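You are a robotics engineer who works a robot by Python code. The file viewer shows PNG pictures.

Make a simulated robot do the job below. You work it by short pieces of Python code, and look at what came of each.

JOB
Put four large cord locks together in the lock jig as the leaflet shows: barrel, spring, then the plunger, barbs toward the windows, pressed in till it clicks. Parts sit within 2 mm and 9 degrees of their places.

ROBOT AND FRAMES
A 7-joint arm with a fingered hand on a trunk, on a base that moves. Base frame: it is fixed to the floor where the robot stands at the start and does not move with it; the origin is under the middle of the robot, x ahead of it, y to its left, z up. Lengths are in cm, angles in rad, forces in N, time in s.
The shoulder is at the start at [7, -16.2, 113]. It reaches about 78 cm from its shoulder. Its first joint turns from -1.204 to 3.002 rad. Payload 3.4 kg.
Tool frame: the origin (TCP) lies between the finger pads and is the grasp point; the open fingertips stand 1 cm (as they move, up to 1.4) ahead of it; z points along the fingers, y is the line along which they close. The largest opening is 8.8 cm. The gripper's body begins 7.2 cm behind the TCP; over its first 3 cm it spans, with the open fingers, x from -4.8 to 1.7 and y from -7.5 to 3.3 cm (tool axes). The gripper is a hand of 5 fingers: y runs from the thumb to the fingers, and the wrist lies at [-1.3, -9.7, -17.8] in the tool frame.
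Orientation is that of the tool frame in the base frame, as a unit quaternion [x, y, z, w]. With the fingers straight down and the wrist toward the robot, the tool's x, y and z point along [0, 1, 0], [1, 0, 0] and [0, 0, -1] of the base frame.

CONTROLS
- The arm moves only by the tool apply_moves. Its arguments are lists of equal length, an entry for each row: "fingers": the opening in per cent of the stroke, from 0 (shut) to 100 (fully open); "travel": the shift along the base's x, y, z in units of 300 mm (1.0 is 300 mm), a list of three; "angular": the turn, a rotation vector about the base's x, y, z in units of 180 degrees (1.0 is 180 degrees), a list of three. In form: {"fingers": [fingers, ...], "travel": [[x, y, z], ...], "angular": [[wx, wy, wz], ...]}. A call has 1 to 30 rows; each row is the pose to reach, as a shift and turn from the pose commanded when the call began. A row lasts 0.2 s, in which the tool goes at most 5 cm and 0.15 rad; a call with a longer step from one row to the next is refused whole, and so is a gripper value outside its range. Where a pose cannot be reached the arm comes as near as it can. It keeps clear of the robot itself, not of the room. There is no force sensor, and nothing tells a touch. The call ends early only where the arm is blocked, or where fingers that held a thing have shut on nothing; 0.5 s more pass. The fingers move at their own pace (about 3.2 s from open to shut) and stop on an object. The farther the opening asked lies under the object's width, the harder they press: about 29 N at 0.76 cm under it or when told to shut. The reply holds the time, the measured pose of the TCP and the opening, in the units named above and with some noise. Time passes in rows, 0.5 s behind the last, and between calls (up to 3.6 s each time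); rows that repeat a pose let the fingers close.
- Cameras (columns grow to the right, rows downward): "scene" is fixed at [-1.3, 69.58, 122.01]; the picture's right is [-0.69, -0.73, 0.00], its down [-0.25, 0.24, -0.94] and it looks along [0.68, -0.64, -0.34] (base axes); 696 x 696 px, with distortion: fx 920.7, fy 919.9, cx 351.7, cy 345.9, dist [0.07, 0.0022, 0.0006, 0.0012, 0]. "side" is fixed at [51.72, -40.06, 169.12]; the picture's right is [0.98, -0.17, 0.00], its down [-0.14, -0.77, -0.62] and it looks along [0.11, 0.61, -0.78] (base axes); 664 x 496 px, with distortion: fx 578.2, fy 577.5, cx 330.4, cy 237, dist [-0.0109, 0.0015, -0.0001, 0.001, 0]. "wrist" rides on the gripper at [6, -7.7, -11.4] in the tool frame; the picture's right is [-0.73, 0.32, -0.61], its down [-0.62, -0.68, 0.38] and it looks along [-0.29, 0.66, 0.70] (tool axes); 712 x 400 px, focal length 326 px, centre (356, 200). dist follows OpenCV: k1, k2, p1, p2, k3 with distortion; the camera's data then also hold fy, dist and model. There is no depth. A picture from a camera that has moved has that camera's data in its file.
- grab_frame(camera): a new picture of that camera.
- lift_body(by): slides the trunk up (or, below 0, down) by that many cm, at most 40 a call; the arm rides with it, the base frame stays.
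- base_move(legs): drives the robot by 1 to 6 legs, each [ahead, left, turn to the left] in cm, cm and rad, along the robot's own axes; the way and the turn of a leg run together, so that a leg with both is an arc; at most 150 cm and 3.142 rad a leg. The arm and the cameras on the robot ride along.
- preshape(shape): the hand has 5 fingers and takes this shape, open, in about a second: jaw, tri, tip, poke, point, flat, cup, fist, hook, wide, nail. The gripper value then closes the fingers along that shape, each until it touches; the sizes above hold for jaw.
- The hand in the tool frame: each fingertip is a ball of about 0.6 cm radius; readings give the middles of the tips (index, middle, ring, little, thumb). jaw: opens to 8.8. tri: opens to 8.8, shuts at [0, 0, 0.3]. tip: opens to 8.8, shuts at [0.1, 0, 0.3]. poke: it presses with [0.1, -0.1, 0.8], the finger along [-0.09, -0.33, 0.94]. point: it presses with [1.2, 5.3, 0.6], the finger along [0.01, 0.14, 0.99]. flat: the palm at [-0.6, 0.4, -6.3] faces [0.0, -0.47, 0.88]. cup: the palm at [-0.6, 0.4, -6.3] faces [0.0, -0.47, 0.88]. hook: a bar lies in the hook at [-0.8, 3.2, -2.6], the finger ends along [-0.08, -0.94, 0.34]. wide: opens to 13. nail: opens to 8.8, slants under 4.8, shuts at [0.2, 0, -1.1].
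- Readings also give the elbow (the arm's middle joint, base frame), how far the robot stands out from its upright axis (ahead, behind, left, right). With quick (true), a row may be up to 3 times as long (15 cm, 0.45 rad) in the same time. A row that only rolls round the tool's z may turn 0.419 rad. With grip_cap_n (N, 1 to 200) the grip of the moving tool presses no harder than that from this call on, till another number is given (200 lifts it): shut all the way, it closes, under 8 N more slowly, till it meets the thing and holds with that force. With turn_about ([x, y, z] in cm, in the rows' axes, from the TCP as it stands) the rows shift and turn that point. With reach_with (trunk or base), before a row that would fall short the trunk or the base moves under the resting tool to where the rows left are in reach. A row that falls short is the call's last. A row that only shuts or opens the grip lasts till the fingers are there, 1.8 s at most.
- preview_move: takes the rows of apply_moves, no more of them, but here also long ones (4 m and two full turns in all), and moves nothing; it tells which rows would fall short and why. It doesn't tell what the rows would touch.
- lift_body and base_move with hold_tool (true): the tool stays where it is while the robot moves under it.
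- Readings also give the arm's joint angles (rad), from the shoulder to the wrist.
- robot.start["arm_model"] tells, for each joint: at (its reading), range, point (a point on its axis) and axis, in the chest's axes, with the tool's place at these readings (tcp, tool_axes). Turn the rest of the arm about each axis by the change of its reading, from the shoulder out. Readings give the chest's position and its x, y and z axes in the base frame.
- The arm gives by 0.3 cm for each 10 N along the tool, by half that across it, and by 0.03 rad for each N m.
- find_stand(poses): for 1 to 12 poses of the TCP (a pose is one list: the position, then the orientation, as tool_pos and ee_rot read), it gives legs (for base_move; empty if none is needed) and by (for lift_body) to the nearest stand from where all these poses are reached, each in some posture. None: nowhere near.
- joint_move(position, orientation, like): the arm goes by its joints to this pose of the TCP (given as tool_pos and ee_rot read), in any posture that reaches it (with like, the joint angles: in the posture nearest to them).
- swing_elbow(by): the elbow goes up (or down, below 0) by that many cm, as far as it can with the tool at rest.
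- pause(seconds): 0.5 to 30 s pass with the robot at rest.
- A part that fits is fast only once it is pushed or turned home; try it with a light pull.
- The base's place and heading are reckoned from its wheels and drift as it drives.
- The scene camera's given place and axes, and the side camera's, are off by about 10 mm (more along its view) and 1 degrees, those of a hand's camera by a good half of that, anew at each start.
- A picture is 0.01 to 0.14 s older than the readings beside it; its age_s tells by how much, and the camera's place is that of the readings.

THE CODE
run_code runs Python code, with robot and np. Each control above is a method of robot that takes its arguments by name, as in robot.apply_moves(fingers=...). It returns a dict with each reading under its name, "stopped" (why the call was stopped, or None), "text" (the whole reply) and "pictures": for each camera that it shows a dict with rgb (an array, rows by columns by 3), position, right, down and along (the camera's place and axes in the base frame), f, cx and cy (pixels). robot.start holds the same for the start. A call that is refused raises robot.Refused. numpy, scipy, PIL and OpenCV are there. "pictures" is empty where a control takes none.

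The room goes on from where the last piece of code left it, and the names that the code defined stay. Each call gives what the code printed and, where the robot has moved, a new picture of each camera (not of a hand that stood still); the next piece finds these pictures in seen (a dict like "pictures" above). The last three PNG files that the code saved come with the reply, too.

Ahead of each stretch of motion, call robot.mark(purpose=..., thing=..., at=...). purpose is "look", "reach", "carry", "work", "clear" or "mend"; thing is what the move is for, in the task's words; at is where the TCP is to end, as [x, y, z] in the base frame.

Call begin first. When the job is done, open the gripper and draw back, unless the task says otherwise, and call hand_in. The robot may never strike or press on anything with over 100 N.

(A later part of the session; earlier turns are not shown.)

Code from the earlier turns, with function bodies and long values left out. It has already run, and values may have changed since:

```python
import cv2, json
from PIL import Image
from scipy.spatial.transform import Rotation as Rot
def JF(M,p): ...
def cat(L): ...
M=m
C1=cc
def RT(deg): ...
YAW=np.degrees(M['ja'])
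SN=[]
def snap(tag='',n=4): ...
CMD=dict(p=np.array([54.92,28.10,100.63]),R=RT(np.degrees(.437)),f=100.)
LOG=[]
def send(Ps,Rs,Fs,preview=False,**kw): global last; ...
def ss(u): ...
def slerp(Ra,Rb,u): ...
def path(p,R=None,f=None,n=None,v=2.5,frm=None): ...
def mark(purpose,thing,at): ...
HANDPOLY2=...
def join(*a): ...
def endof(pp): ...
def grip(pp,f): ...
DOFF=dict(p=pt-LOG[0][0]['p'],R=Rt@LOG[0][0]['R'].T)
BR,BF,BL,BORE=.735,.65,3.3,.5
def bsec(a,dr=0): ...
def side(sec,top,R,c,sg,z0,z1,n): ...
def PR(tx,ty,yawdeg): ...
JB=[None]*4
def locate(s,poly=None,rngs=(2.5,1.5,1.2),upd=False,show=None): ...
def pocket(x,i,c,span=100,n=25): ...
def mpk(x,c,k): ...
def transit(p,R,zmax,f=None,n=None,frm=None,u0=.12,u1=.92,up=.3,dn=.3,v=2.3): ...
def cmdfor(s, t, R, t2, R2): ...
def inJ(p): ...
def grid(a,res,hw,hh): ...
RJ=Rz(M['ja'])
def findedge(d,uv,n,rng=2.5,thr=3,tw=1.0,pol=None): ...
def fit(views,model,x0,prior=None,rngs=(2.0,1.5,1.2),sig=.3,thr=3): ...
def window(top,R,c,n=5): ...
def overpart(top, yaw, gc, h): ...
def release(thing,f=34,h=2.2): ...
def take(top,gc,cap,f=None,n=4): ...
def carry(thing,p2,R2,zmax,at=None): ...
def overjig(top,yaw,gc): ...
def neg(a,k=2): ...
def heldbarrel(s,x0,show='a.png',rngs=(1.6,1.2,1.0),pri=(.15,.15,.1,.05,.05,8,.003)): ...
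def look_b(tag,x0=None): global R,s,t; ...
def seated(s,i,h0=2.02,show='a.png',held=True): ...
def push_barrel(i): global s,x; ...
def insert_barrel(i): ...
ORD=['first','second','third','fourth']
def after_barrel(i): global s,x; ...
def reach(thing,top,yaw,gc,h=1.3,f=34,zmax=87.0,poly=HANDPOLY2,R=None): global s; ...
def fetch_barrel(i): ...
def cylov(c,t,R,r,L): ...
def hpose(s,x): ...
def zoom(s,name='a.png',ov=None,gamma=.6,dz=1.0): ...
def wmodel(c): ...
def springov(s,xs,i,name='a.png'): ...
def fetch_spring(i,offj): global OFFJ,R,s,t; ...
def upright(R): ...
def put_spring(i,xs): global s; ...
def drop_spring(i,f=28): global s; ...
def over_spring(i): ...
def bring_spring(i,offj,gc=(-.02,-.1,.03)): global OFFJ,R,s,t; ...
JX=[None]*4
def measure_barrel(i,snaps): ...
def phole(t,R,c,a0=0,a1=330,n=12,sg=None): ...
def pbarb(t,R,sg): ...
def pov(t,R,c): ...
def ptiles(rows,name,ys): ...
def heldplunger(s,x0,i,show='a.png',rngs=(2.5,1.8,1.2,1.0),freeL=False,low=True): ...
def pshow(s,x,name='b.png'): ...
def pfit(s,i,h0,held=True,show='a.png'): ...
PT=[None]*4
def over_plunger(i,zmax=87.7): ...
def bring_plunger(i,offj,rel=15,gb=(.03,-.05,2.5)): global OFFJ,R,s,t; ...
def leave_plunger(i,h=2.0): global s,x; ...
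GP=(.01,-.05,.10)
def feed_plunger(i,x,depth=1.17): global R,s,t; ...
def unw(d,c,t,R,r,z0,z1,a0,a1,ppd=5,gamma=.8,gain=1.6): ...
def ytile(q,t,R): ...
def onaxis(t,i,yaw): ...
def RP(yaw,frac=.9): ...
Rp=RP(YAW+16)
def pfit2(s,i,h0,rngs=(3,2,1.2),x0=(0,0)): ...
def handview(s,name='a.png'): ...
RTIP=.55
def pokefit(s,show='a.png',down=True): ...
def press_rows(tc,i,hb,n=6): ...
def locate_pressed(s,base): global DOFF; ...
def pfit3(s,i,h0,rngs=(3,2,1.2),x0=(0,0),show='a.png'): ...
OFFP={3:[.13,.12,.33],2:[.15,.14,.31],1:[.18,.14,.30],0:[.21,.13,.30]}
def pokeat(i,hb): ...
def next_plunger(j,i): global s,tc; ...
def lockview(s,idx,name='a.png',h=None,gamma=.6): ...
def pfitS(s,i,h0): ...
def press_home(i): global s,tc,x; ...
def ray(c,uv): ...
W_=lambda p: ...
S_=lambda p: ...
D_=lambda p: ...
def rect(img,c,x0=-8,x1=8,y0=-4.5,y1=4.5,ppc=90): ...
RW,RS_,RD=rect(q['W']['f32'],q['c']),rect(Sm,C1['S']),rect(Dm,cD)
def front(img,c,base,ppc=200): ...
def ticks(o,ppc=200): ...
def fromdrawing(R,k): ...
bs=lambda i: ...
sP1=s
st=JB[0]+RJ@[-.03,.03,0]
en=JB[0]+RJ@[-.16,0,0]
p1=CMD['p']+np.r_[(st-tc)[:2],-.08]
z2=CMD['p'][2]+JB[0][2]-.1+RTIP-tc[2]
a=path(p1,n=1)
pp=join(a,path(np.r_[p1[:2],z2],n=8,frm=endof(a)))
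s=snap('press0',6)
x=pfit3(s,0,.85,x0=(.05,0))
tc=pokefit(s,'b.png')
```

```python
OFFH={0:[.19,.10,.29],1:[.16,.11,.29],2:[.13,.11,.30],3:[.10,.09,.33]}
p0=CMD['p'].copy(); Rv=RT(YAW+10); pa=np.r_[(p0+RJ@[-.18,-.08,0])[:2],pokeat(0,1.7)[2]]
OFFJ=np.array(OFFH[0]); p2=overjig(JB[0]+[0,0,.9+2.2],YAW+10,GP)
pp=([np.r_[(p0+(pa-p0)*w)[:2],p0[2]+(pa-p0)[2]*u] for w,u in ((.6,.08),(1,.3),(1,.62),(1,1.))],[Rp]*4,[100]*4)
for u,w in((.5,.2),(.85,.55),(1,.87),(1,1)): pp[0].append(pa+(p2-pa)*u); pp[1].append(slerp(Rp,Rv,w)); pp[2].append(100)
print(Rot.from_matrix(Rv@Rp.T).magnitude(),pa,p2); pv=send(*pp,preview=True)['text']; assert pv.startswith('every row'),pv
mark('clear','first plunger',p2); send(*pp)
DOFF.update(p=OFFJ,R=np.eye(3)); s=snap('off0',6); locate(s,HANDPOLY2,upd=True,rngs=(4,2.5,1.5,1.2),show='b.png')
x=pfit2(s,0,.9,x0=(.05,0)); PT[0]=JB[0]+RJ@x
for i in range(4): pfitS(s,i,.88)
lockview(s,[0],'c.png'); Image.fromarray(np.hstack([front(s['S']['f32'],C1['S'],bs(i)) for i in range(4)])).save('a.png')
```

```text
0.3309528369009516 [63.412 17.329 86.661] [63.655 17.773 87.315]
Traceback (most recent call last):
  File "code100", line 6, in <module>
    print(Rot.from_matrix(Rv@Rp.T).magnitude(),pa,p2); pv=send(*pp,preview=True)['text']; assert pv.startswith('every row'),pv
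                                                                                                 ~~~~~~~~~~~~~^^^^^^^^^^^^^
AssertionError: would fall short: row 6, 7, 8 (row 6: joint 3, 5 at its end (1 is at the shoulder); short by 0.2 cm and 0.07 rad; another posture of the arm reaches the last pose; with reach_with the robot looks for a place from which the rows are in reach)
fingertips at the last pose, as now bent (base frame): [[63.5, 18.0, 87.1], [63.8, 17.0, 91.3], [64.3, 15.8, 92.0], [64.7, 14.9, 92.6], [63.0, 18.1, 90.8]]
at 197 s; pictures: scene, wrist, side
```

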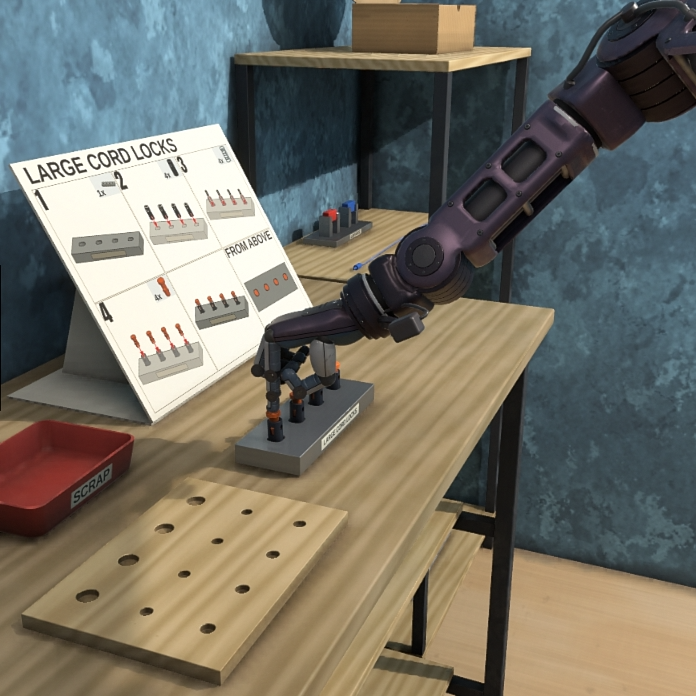

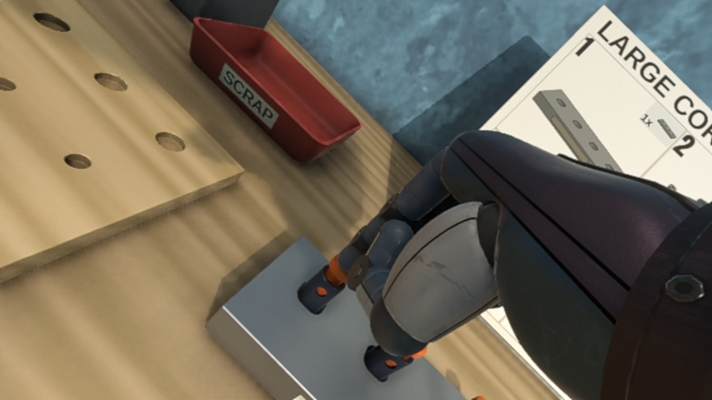

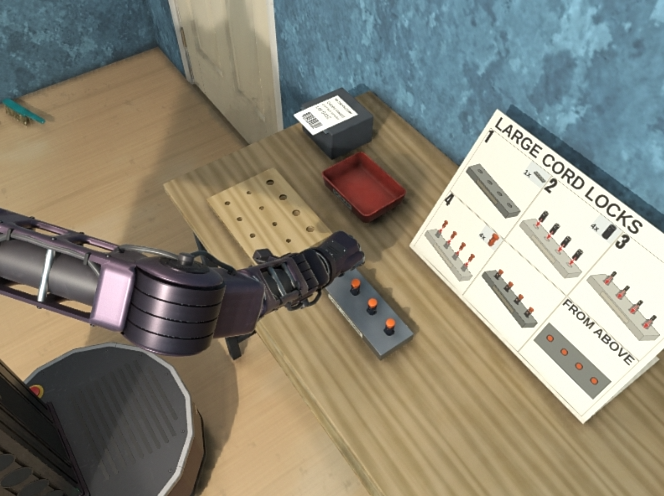

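```python
for c_,r_ in LOG[-12:]: print(r_['joint angles'],r_['elbow'])
def liftpath(i,yw):
    global OFFJ
    Rv=RT(YAW+yw); OFFJ=np.array(OFFH[i]); p2=overjig(JB[i]+[0,0,.9+2.2],YAW+yw,GP)
    pp=([np.r_[(p0+(pa-p0)*w)[:2],p0[2]+(pa-p0)[2]*u] for w,u in ((.6,.08),(1,.3),(1,.62),(1,1.))],[Rp]*4,[100]*4)
    n=4+2*i
    for k in range(1,n+1):
        w=ss(k/n); pp[0].append(np.r_[(pa+(p2-pa)*w)[:2],pa[2]+(p2-pa)[2]*min(1,.6*k)]); pp[1].append(slerp(Rp,Rv,w if i==0 else ss((k/n-.2)/.8))); pp[2].append(100)
    return pp
for i in (0,3):
    for yw in (-10,0,10,16,25,35):
        print(i,yw,send(*liftpath(i,yw),preview=True)['text'].split('\n')[0][:150])
```

```text
[1.216, 1.079, -1.689, 1.019, 2.194, -0.511, -0.777] [39.61, -9.7, 114.4]
[0.986, 1.178, -1.386, 1.115, 2.485, -0.414, -1.073] [36.91, -12.32, 112.93]
[0.899, 1.161, -1.286, 1.096, 2.461, -0.422, -1.089] [36.84, -12.28, 111.69]
[0.859, 1.122, -1.237, 1.033, 2.491, -0.445, -1.145] [36.93, -11.94, 110.7]
[0.846, 1.122, -1.225, 1.035, 2.499, -0.442, -1.155] [36.74, -11.93, 110.89]
[0.995, 1.187, -1.452, 1.309, 2.248, -0.246, -0.787] [36.5, -12.44, 112.91]
[0.894, 1.15, -1.34, 1.248, 2.311, -0.262, -0.897] [36.62, -12.04, 111.18]
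[1.339, 1.147, -1.953, 1.452, 1.922, -0.023, -0.286] [38.86, -11.15, 115.76]
[1.166, 1.14, -1.747, 1.412, 1.923, -0.052, -0.36] [38.16, -11.08, 113.74]
[1.164, 1.143, -1.747, 1.417, 1.922, -0.047, -0.36] [38.34, -11.14, 113.7]
[1.653, 0.991, -2.44, 1.581, 2.407, 0.234, -0.545] [41.65, -7.41, 120.12]
[1.56, 0.991, -2.358, 1.536, 2.335, 0.234, -0.508] [41.31, -7.24, 118.35]
0 -10 would fall short: row 6, 7, 8 (row 6: joint 3, 5 at its end (1 is at the shoulder); short by 0.4 cm and 0.14 rad; another posture of the arm reaches t
0 0 would fall short: row 6, 7, 8 (row 6: joint 3, 5 at its end (1 is at the shoulder); short by 0.3 cm and 0.087 rad; another posture of the arm reaches 
0 10 would fall short: row 7, 8 (row 7: joint 3, 5 at its end (1 is at the shoulder); short by 0.4 cm and 0.157 rad; another posture of the arm reaches the
0 16 would fall short: row 7, 8 (row 7: joint 3, 5 at its end (1 is at the shoulder); short by 0.3 cm and 0.122 rad; another posture of the arm reaches the
0 25 would fall short: row 7, 8 (row 7: joint 3, 5 at its end (1 is at the shoulder); short by 0.2 cm and 0.105 rad; another posture of the arm reaches the
0 35 every row is in reach
3 -10 would fall short: row 10, 11, 12, 13, 14 (row 10: joint 3, 5 at its end (1 is at the shoulder); short by 0.9 cm and 0.052 rad; another posture of the 
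3 0 every row is in reach
3 10 every row is in reach
3 16 every row is in reach
3 25 every row is in reach
3 35 every row is in reach
at 197 s; pictures: scene, wrist, side
```

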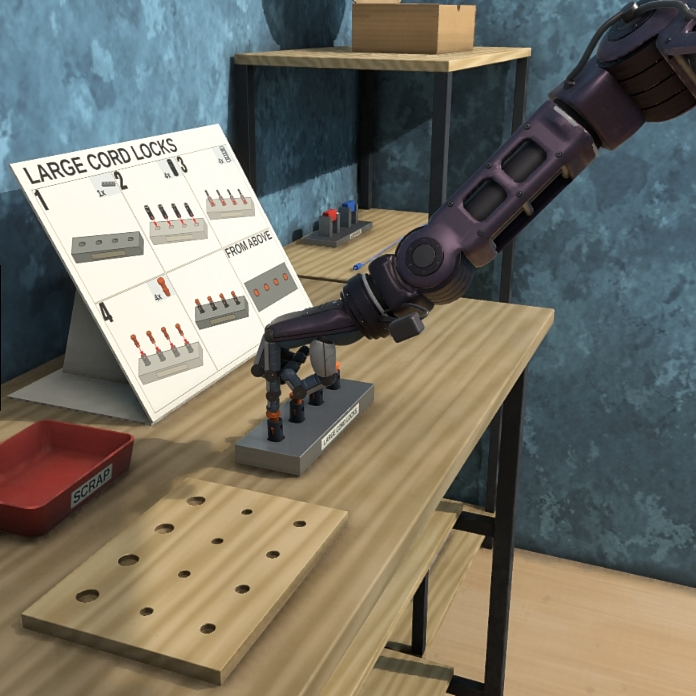

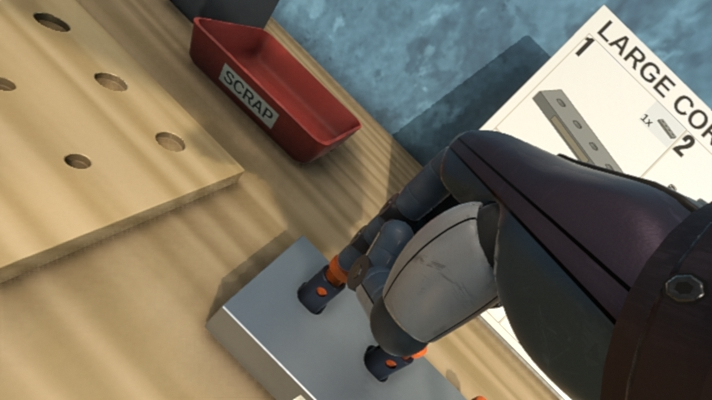

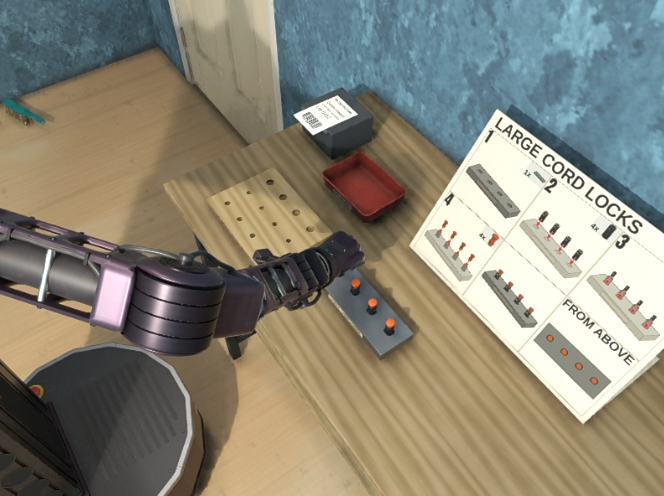

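```python
pp=liftpath(3,16); pv=send(*pp,preview=True)['text']; assert pv.startswith('every row'),pv
mark('reach','fourth plunger',pp[0][-1]-[0,0,2.2]); r=send(*pp); print(r['joint angles'])
DOFF.update(p=OFFJ,R=np.eye(3)); s=snap('off0',6); locate(s,HANDPOLY2,upd=True,rngs=(4,2.5,1.5,1.2),show='b.png')
for i in range(4): x=pfit2(s,i,.88,x0=(.03,0)); PT[i]=JB[i]+RJ@x
lockview(s,[0,1,2,3],'c.png'); Image.fromarray(np.hstack([front(s['S']['f32'],C1['S'],bs(i)) for i in range(4)])).save('a.png')
```

```text
t 199.7 rows 14 pos [69.63, 4.77, 87.33] err [-0.089  0.065  0.052] rot err [-0.002  0.005  0.003] gap 0.0 tips [0.19, -0.02, 0.35] [0.5, -0.3, -3.4] stopped None
[1.464, 1.056, -2.025, 1.063, 2.215, -0.487, -0.62]
pnp n 250 med 0.126 x [ 0.014 -0.068 -0.001 -0.001 -0.     0.001] sd [0.018 0.027 0.01  0.001 0.001 0.001]
model-measured [0.215 0.093 0.322]  model-cmd [0.126 0.158 0.374] [-0.    -0.001  0.001]
plunger 1 top over bore [ 0.023 -0.004  0.896] [0.012 0.012 0.008]
plunger 2 top over bore [0.027 0.017 0.952] [0.013 0.011 0.01 ]
plunger 3 top over bore [ 0.03  -0.031  0.877] [0.014 0.009 0.01 ]
plunger 4 top over bore [ 0.074 -0.068  0.891] [0.015 0.01  0.013]
elev 24.417886967983904
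elev 23.331121249746403
elev 22.331749437437026
elev 21.404181315322877
at 200 s; pictures: scene, wrist, side, b.png, c.png, a.png
```

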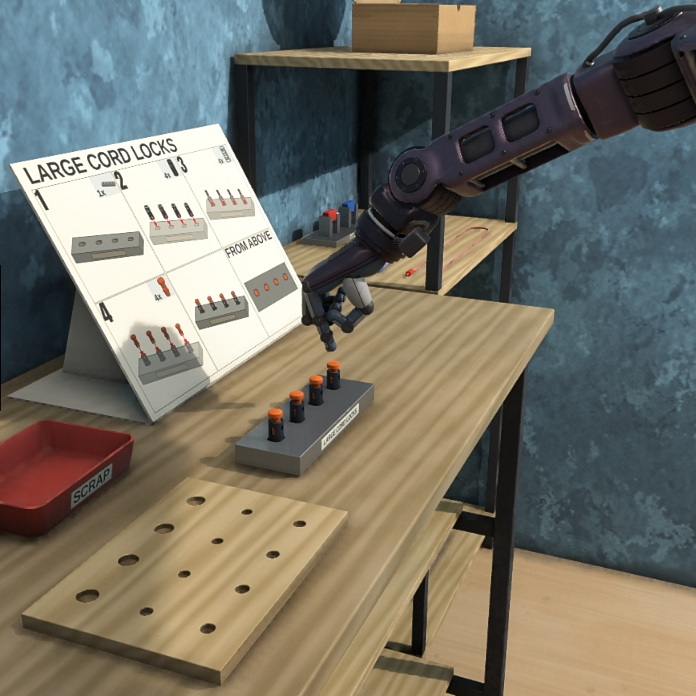

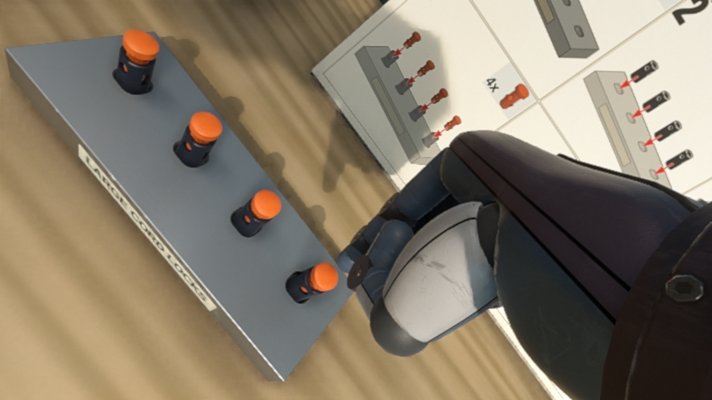

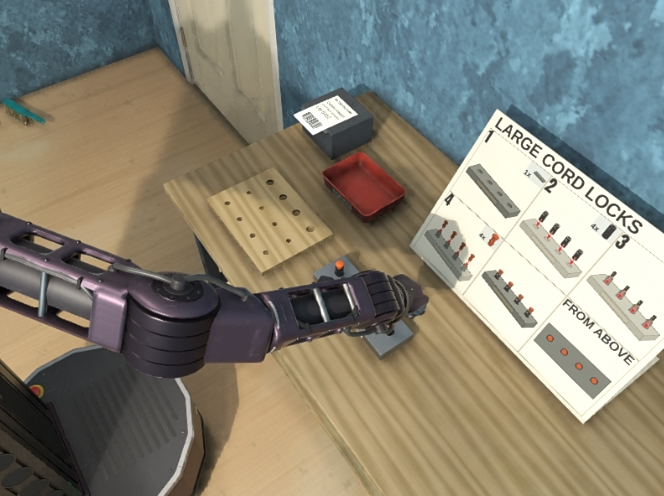

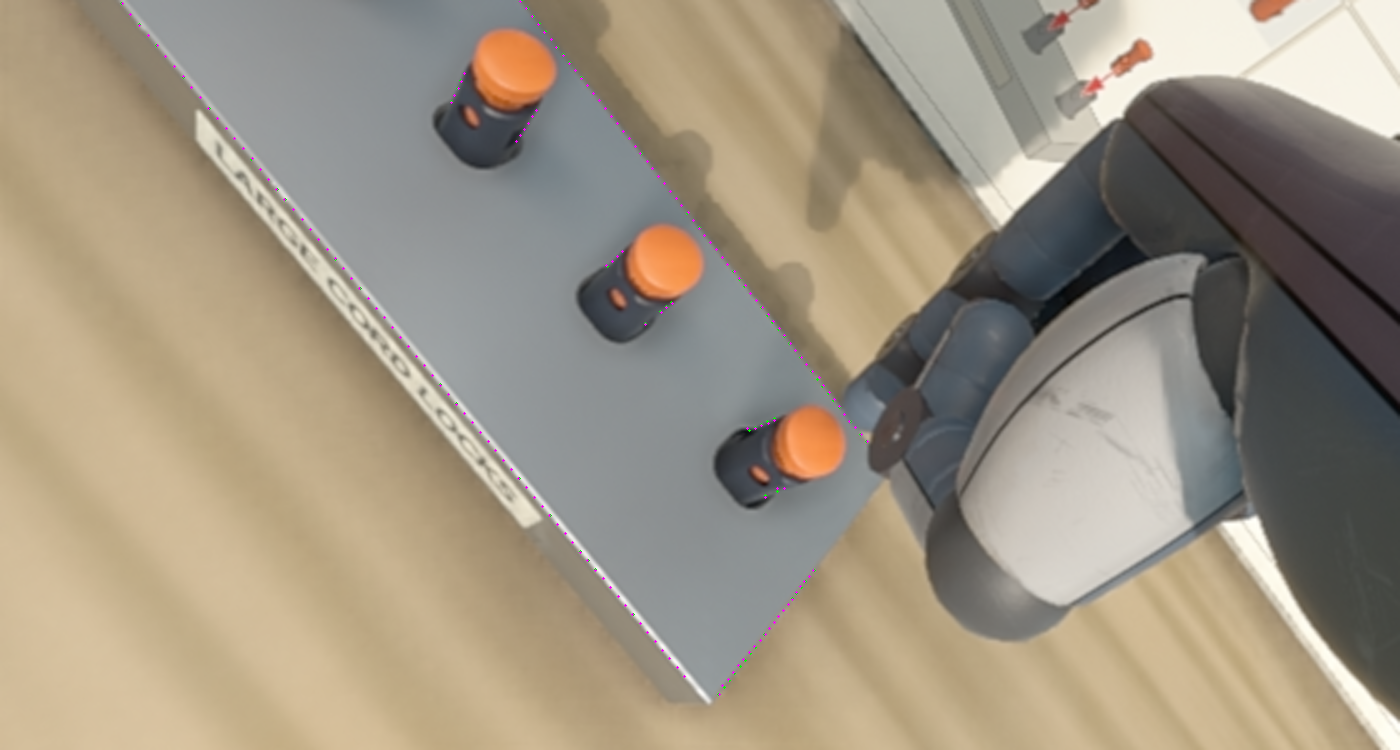

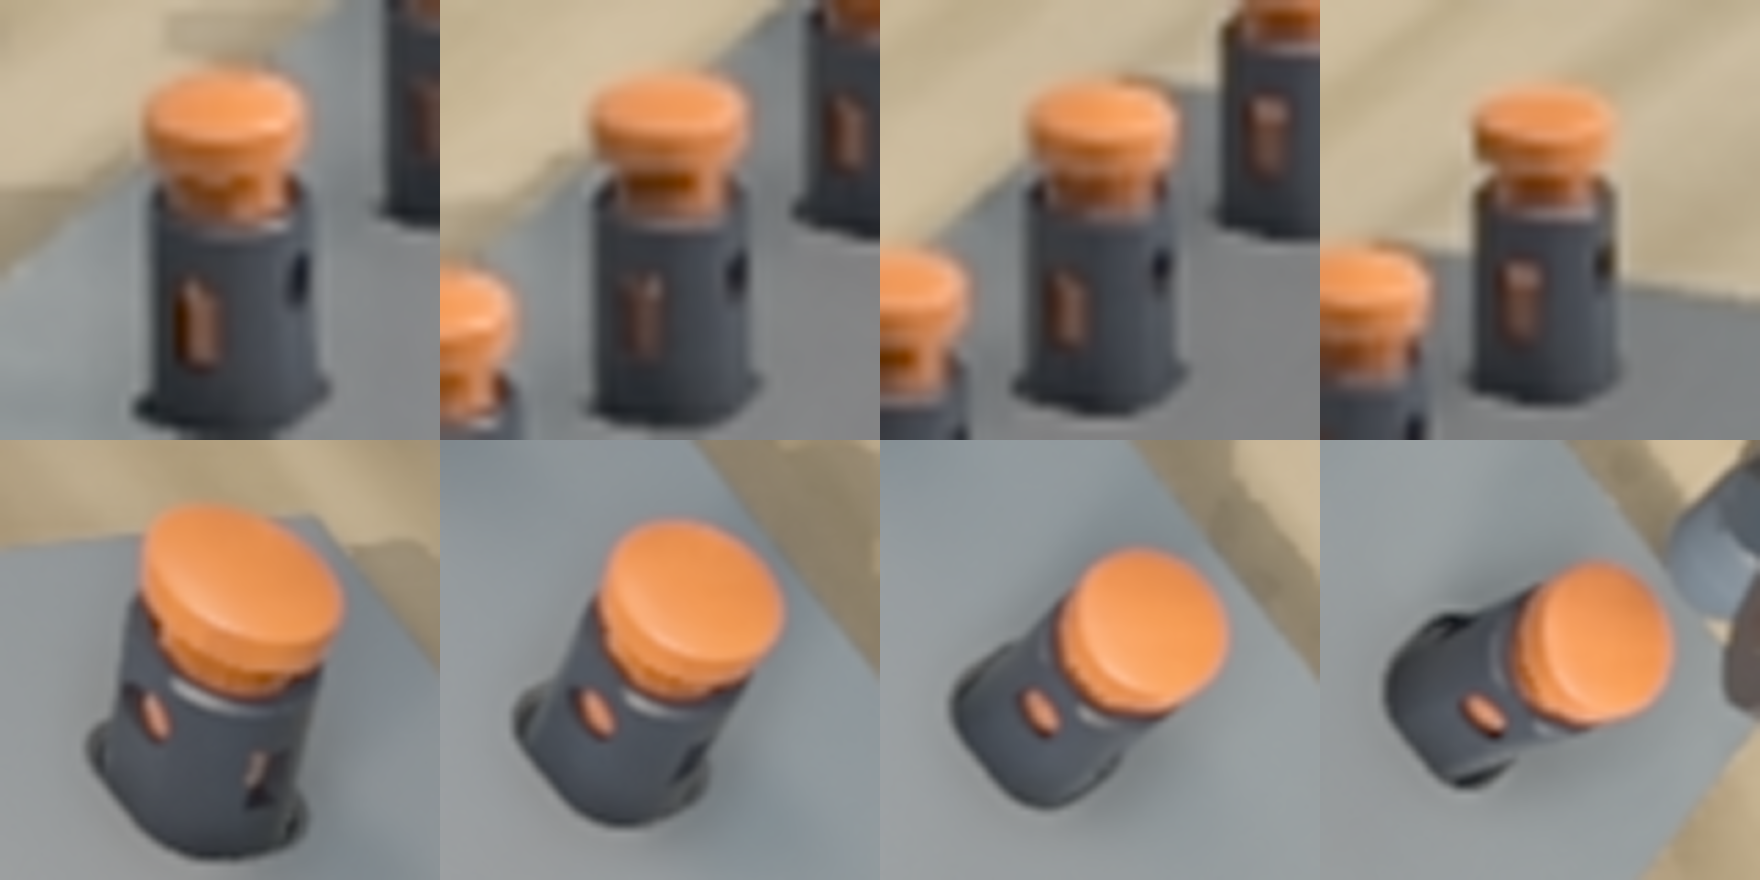

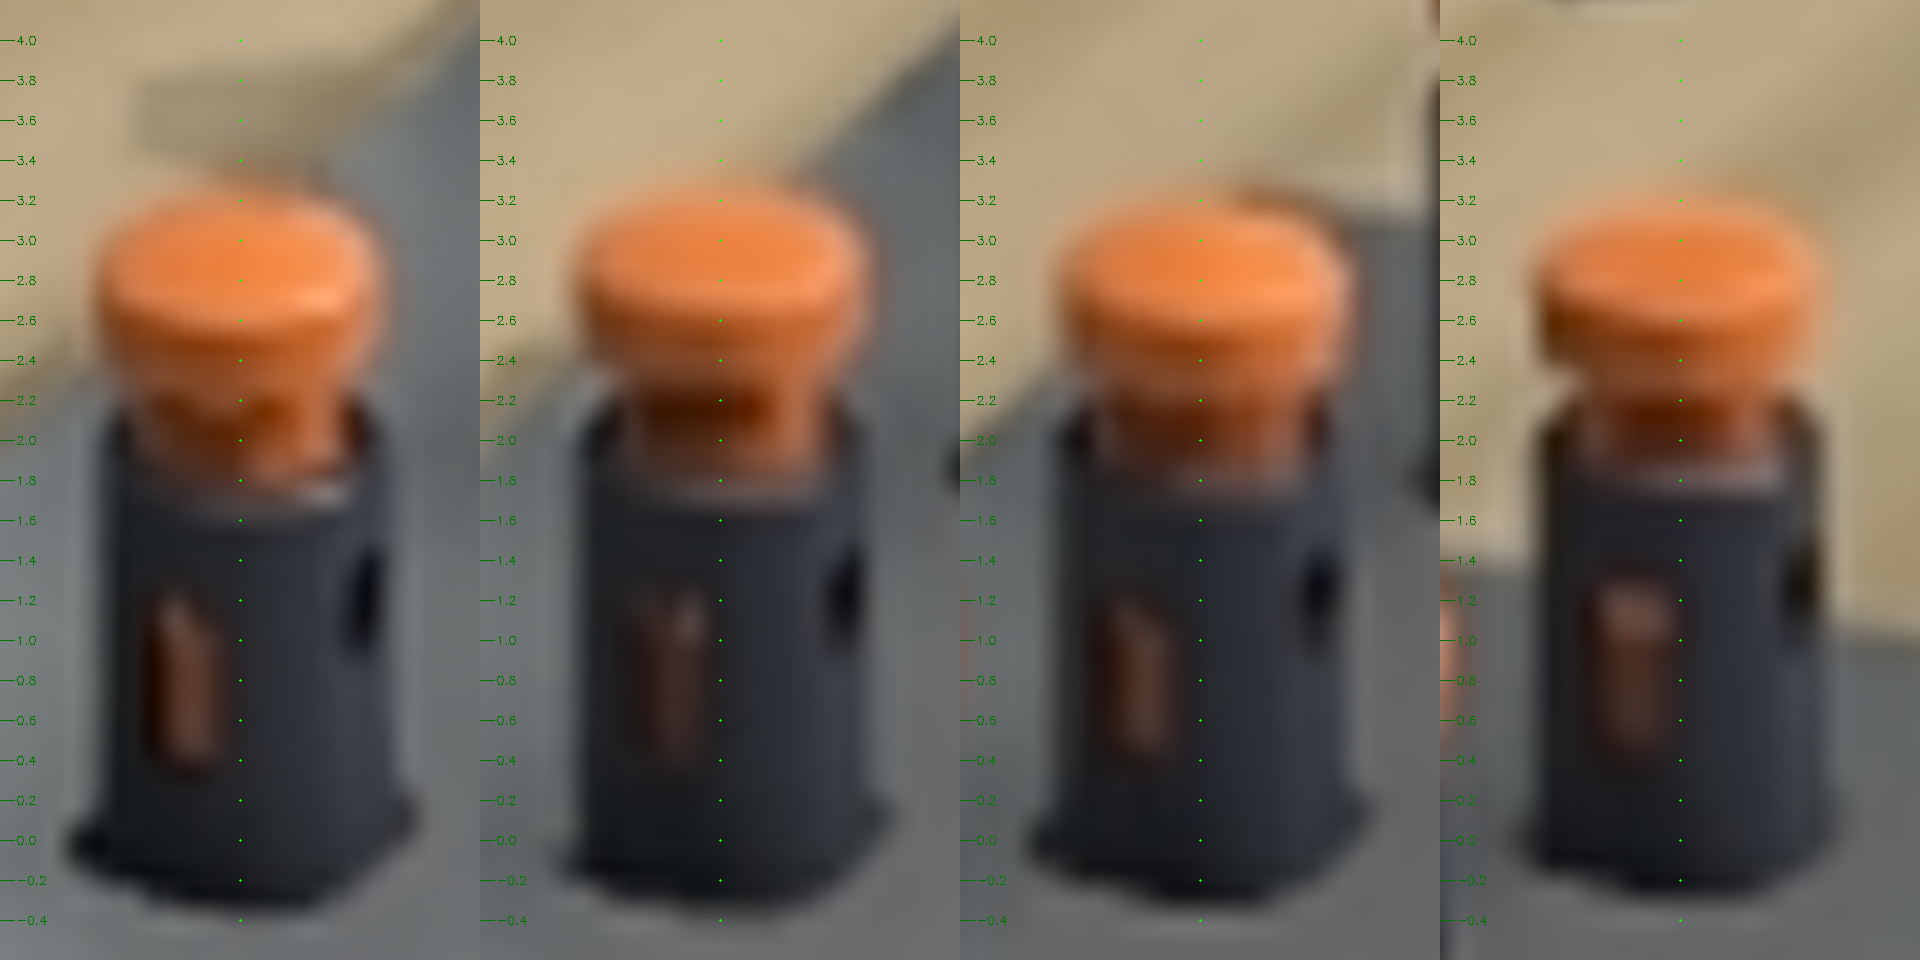

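```python
def lockfit(i,snaps,dz=0,useS=True,show=None):
    def mb(x,c,k):
        t,R=JF(M,x[:3]),RJ@PR(*x[3:6])
        L=[neg(side(bsec,t,R,c,-1,.2,1.6,9),-2),neg(side(bsec,t,R,c,1,.2,1.6,9),-2)]
        if k=='W':
            ph=np.radians(np.linspace(0,330,16))[:,None]
            L+=[(t+np.c_[-BF+0*ph,.23*np.cos(ph),-.62+.23*np.sin(ph)]@R.T,np.c_[0*ph,-np.sin(ph),np.cos(ph)]@R.T)]
        return cat(L)
    V=([(snaps[-1]['S'],C1['S'],'S')] if useS else [])+[(q['W'],q['c'],'W') for q in snaps]
    x,sd,E=fit(V,mb,np.r_[inJ(JB[i])+[0,0,dz],0,0,2],[.1,.1,.1,.02,.02,6],rngs=(1.6,1.2,1.),thr=2); print('barrel',i+1,x,sd); return x
def flat(q,i,x,ppc=280):
    t,R=JF(M,x[:3]),RJ@PR(x[3],x[4],0); ys=np.arange(.8,-.8,-1/ppc); zs=np.arange(.2,-1.3,-1/ppc)
    X=t+(np.stack([-BF+0*ys[None,:]+0*zs[:,None],ys[None,:]+0*zs[:,None],zs[:,None]+0*ys[None,:]],-1))@R.T
    uv=(q['c'].proj(X)-.5).astype(np.float32); o=cv2.remap(q['W']['f32'].astype(np.float32),uv[...,0],uv[...,1],cv2.INTER_CUBIC); o=np.ascontiguousarray((255*(np.clip(o*2,0,255)/255)**.8).astype(np.uint8))
    for ph in np.radians(np.arange(0,360,20)): cv2.circle(o,(int((.8+.23*np.cos(ph))*ppc),int((.82+.23*np.sin(ph))*ppc)),1,(0,255,0),-1)
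    for a in (-9,0,9): xx=int((.8+BF*np.sin(np.radians(a)))*ppc); cv2.line(o,(xx,120),(xx,140),(0,255,0),1)
    return o
XB=[lockfit(i,[s]) for i in range(4)]; sAll=s
Image.fromarray(np.vstack([np.hstack([flat(SN[60],i,JX[i]) for i in range(4)]),np.hstack([flat(s,i,np.r_[XB[i][:2],2.04,XB[i][3:]]) for i in range(4)])])).save('a.png')
```

```text
barrel 1 [ 0.366  7.234  1.98  -0.014 -0.004  2.703] [0.01  0.013 0.022 0.013 0.01  0.757]
barrel 2 [ 0.375  2.393  2.     0.003 -0.01   3.561] [0.013 0.01  0.026 0.011 0.012 0.779]
barrel 3 [ 0.375 -2.38   2.059 -0.036 -0.037 -2.304] [0.018 0.011 0.033 0.016 0.018 1.462]
barrel 4 [ 0.376 -7.178  2.088  0.05  -0.019  2.61 ] [0.021 0.017 0.037 0.018 0.021 0.91 ]
at 200 s; pictures: a.png
```

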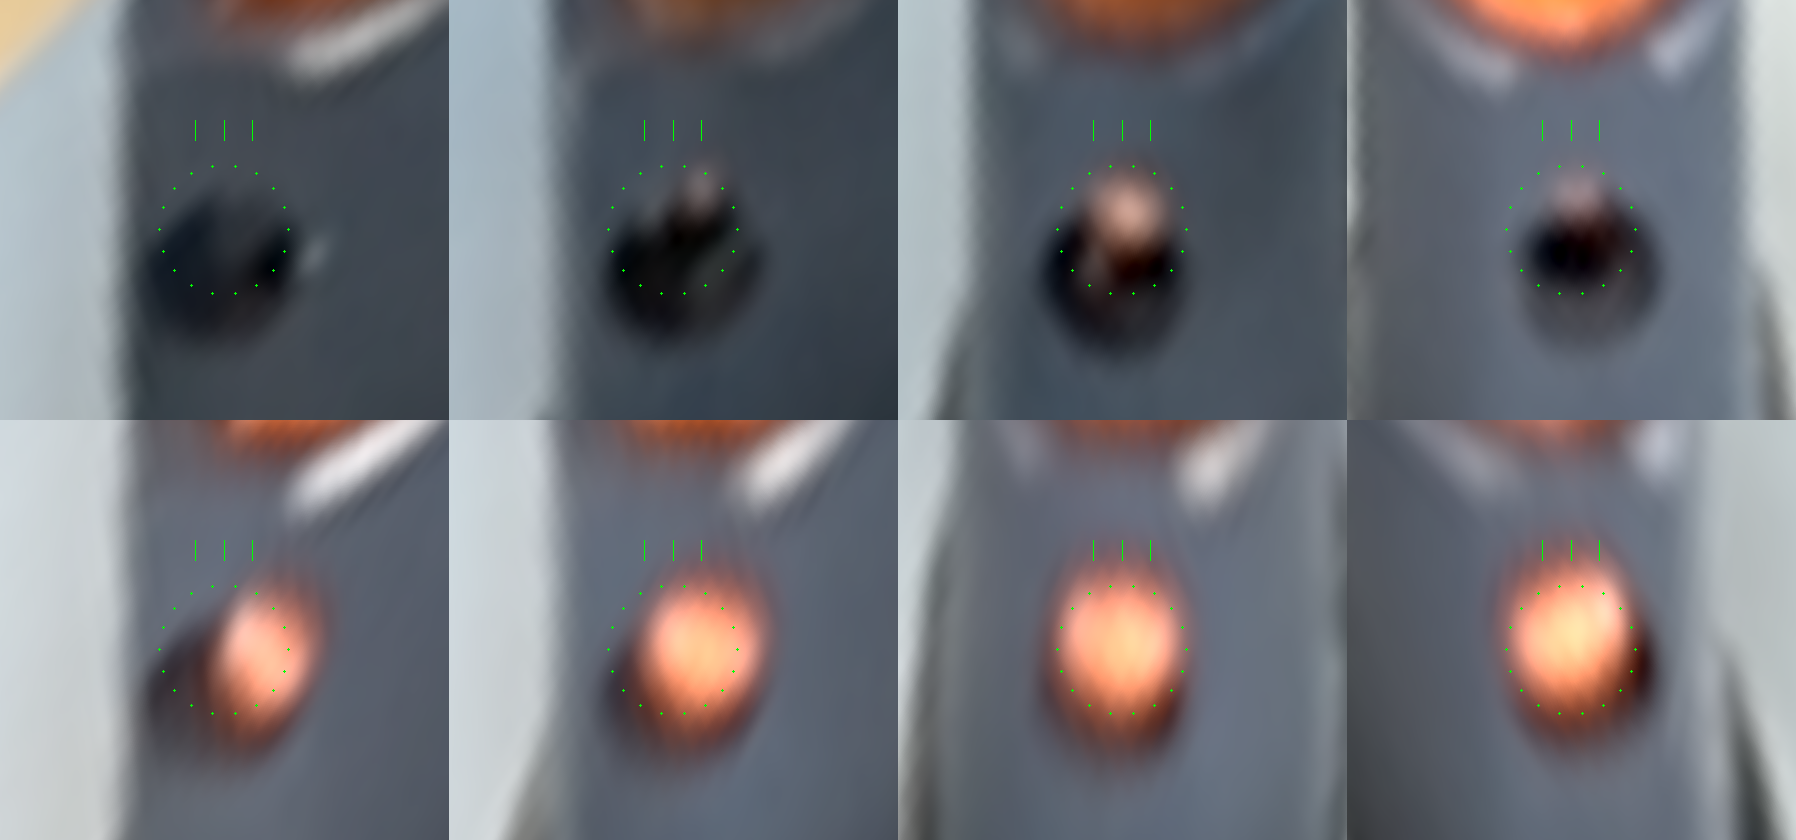

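```python
d=PT[3]-(s['pt']+s['Rt']@np.array(GP)); pg=CMD['p']+d
mark('reach','fourth plunger',pg); last=robot.preshape(shape='tip'); print(last['fingertips'],last['finger_gap']); CMD['f']=100.
pp=path(pg,f=36,n=7); pp=join(pp,grip(pp,30)); r=send(*pp,grip_cap_n=10); print(r['fingertips'])
s=snap('around3',6); locate(s,HANDPOLY2,upd=True,rngs=(4,2.5,1.5,1.2)); print('top in tool',s['Rt'].T@(PT[3]-s['pt'])); zoom(s,'a.png',dz=1.0,gamma=.7)
```

```text
[[0.02, 4.91, 0.21], [-0.76, -0.3, -3.84], [-2.09, -0.59, -4.62], [-3.04, -0.74, -5.19], [-0.01, -4.8, 0.21]] 7.79
t 202.9 rows 8 pos [69.72, 4.7, 85.03] err [-0.069  0.093  0.004] rot err [-0.004  0.006  0.003] gap 2.36 tips [-0.05, 1.92, 0.38] [0.05, -2.04, 0.38] stopped None
[[-0.05, 1.92, 0.38], [-0.8, -0.31, -4.03], [-2.09, -0.59, -4.62], [-3.04, -0.74, -5.19], [0.05, -2.04, 0.38]]
pnp n 221 med 0.12299999999999998 x [ 0.047 -0.003  0.019 -0.     0.001 -0.   ] sd [0.015 0.023 0.009 0.001 0.001 0.   ]
model-measured [0.229 0.063 0.376]  model-cmd [0.16  0.157 0.38 ] [-0.     0.     0.002]
top in tool [ 0.033 -0.075  0.106]
at 203 s; pictures: scene, wrist, side, a.png
```

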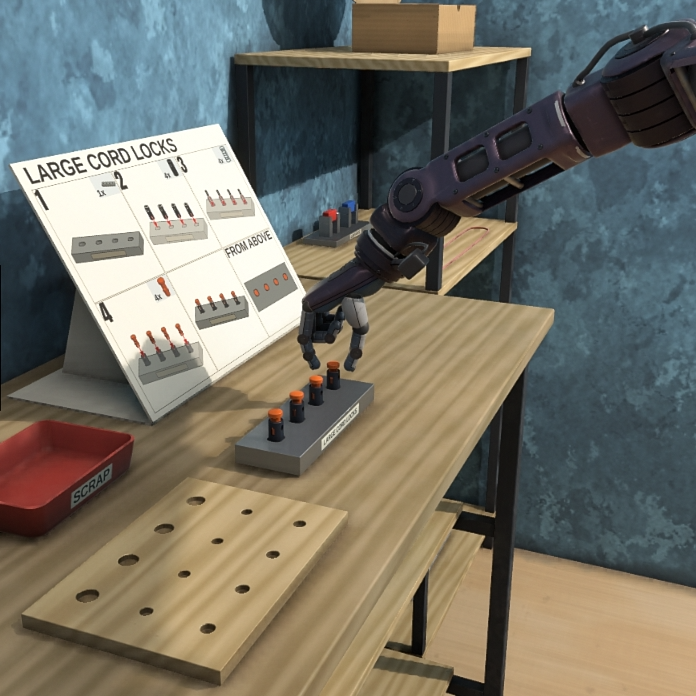

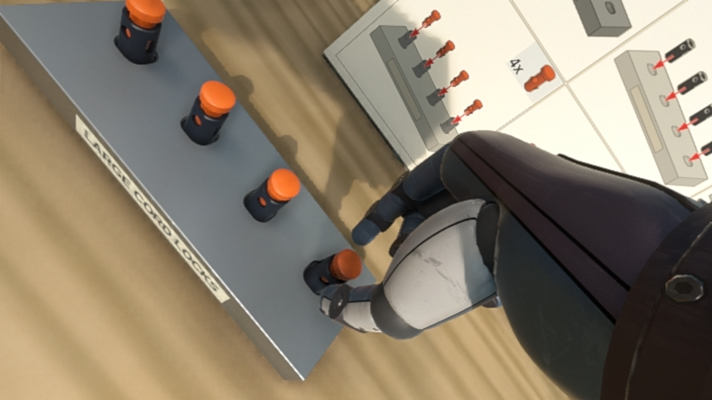

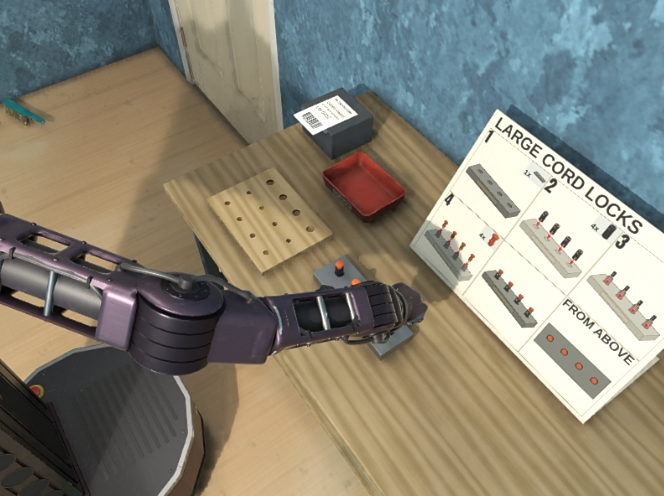

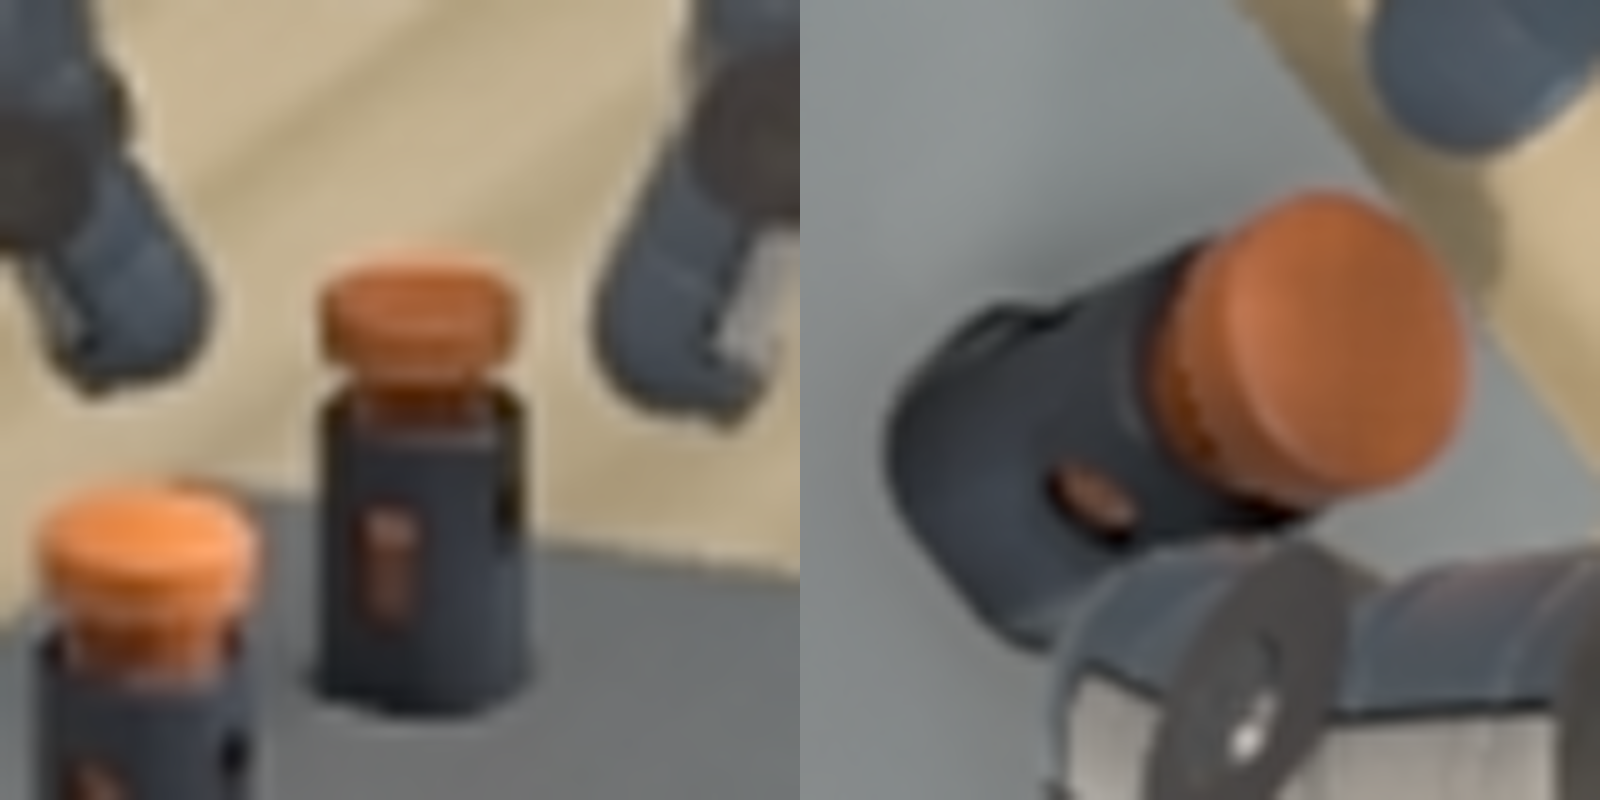

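```python
def tug(i):
    global s,sG,x
    mark('work',ORD[i]+' plunger',CMD['p']+[0,0,.3]); r=send([CMD['p']],[CMD['R']],[0],grip_cap_n=4)
    sG=snap('gripT%d'%i,6); locate(sG,upd=True,rngs=(4,2.5,1.5,1.2))
    tp=np.array(r['fingertips']); assert 1.8<tp[0,1]-tp[4,1]<2.75
    send(*path(CMD['p']+[0,0,.3],n=2))
    s=snap('tug%d'%i,6); locate(s,upd=False,rngs=(4,2.5,1.5,1.2))
    Image.fromarray(np.hstack([front(q['S']['f32'],C1['S'],bs(i)) for q in (sAll,sG,s)])).save('c.png'); zoom(sG,'a.png',dz=1.0,gamma=.7); zoom(s,'b.png',dz=1.3,gamma=.7)
tug(3)
```

```text
t 204.2 rows 1 pos [69.72, 4.68, 85.03] err [-0.069  0.073  0.004] rot err [-0.004  0.006  0.003] gap 0.89 tips [0.08, 1.02, 0.27] [0.0, -1.24, 0.26] stopped None
pnp n 202 med 0.11399999999999999 x [-0.003  0.017 -0.004  0.    -0.001 -0.   ] sd [0.016 0.022 0.009 0.001 0.001 0.   ]
model-measured [0.23  0.063 0.376]  model-cmd [0.161 0.136 0.381] [-0.    -0.     0.001]
t 205.3 rows 2 pos [69.61, 4.67, 85.32] err [-0.179  0.063 -0.006] rot err [-0.004  0.006  0.003] gap 0.9 tips [0.11, 1.12, 0.28] [0.0, -1.24, 0.26] stopped None
pnp n 224 med 0.12 x [-0.026  0.02  -0.019  0.001 -0.     0.001] sd [0.015 0.021 0.009 0.001 0.001 0.   ]
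model-measured [0.307 0.049 0.377]  model-cmd [0.128 0.112 0.371] [-0.001 -0.001  0.001]
elev 21.404181315322877
elev 21.404181315322877
elev 21.404181315322877
at 205 s; pictures: scene, wrist, side, c.png, a.png, b.png
```

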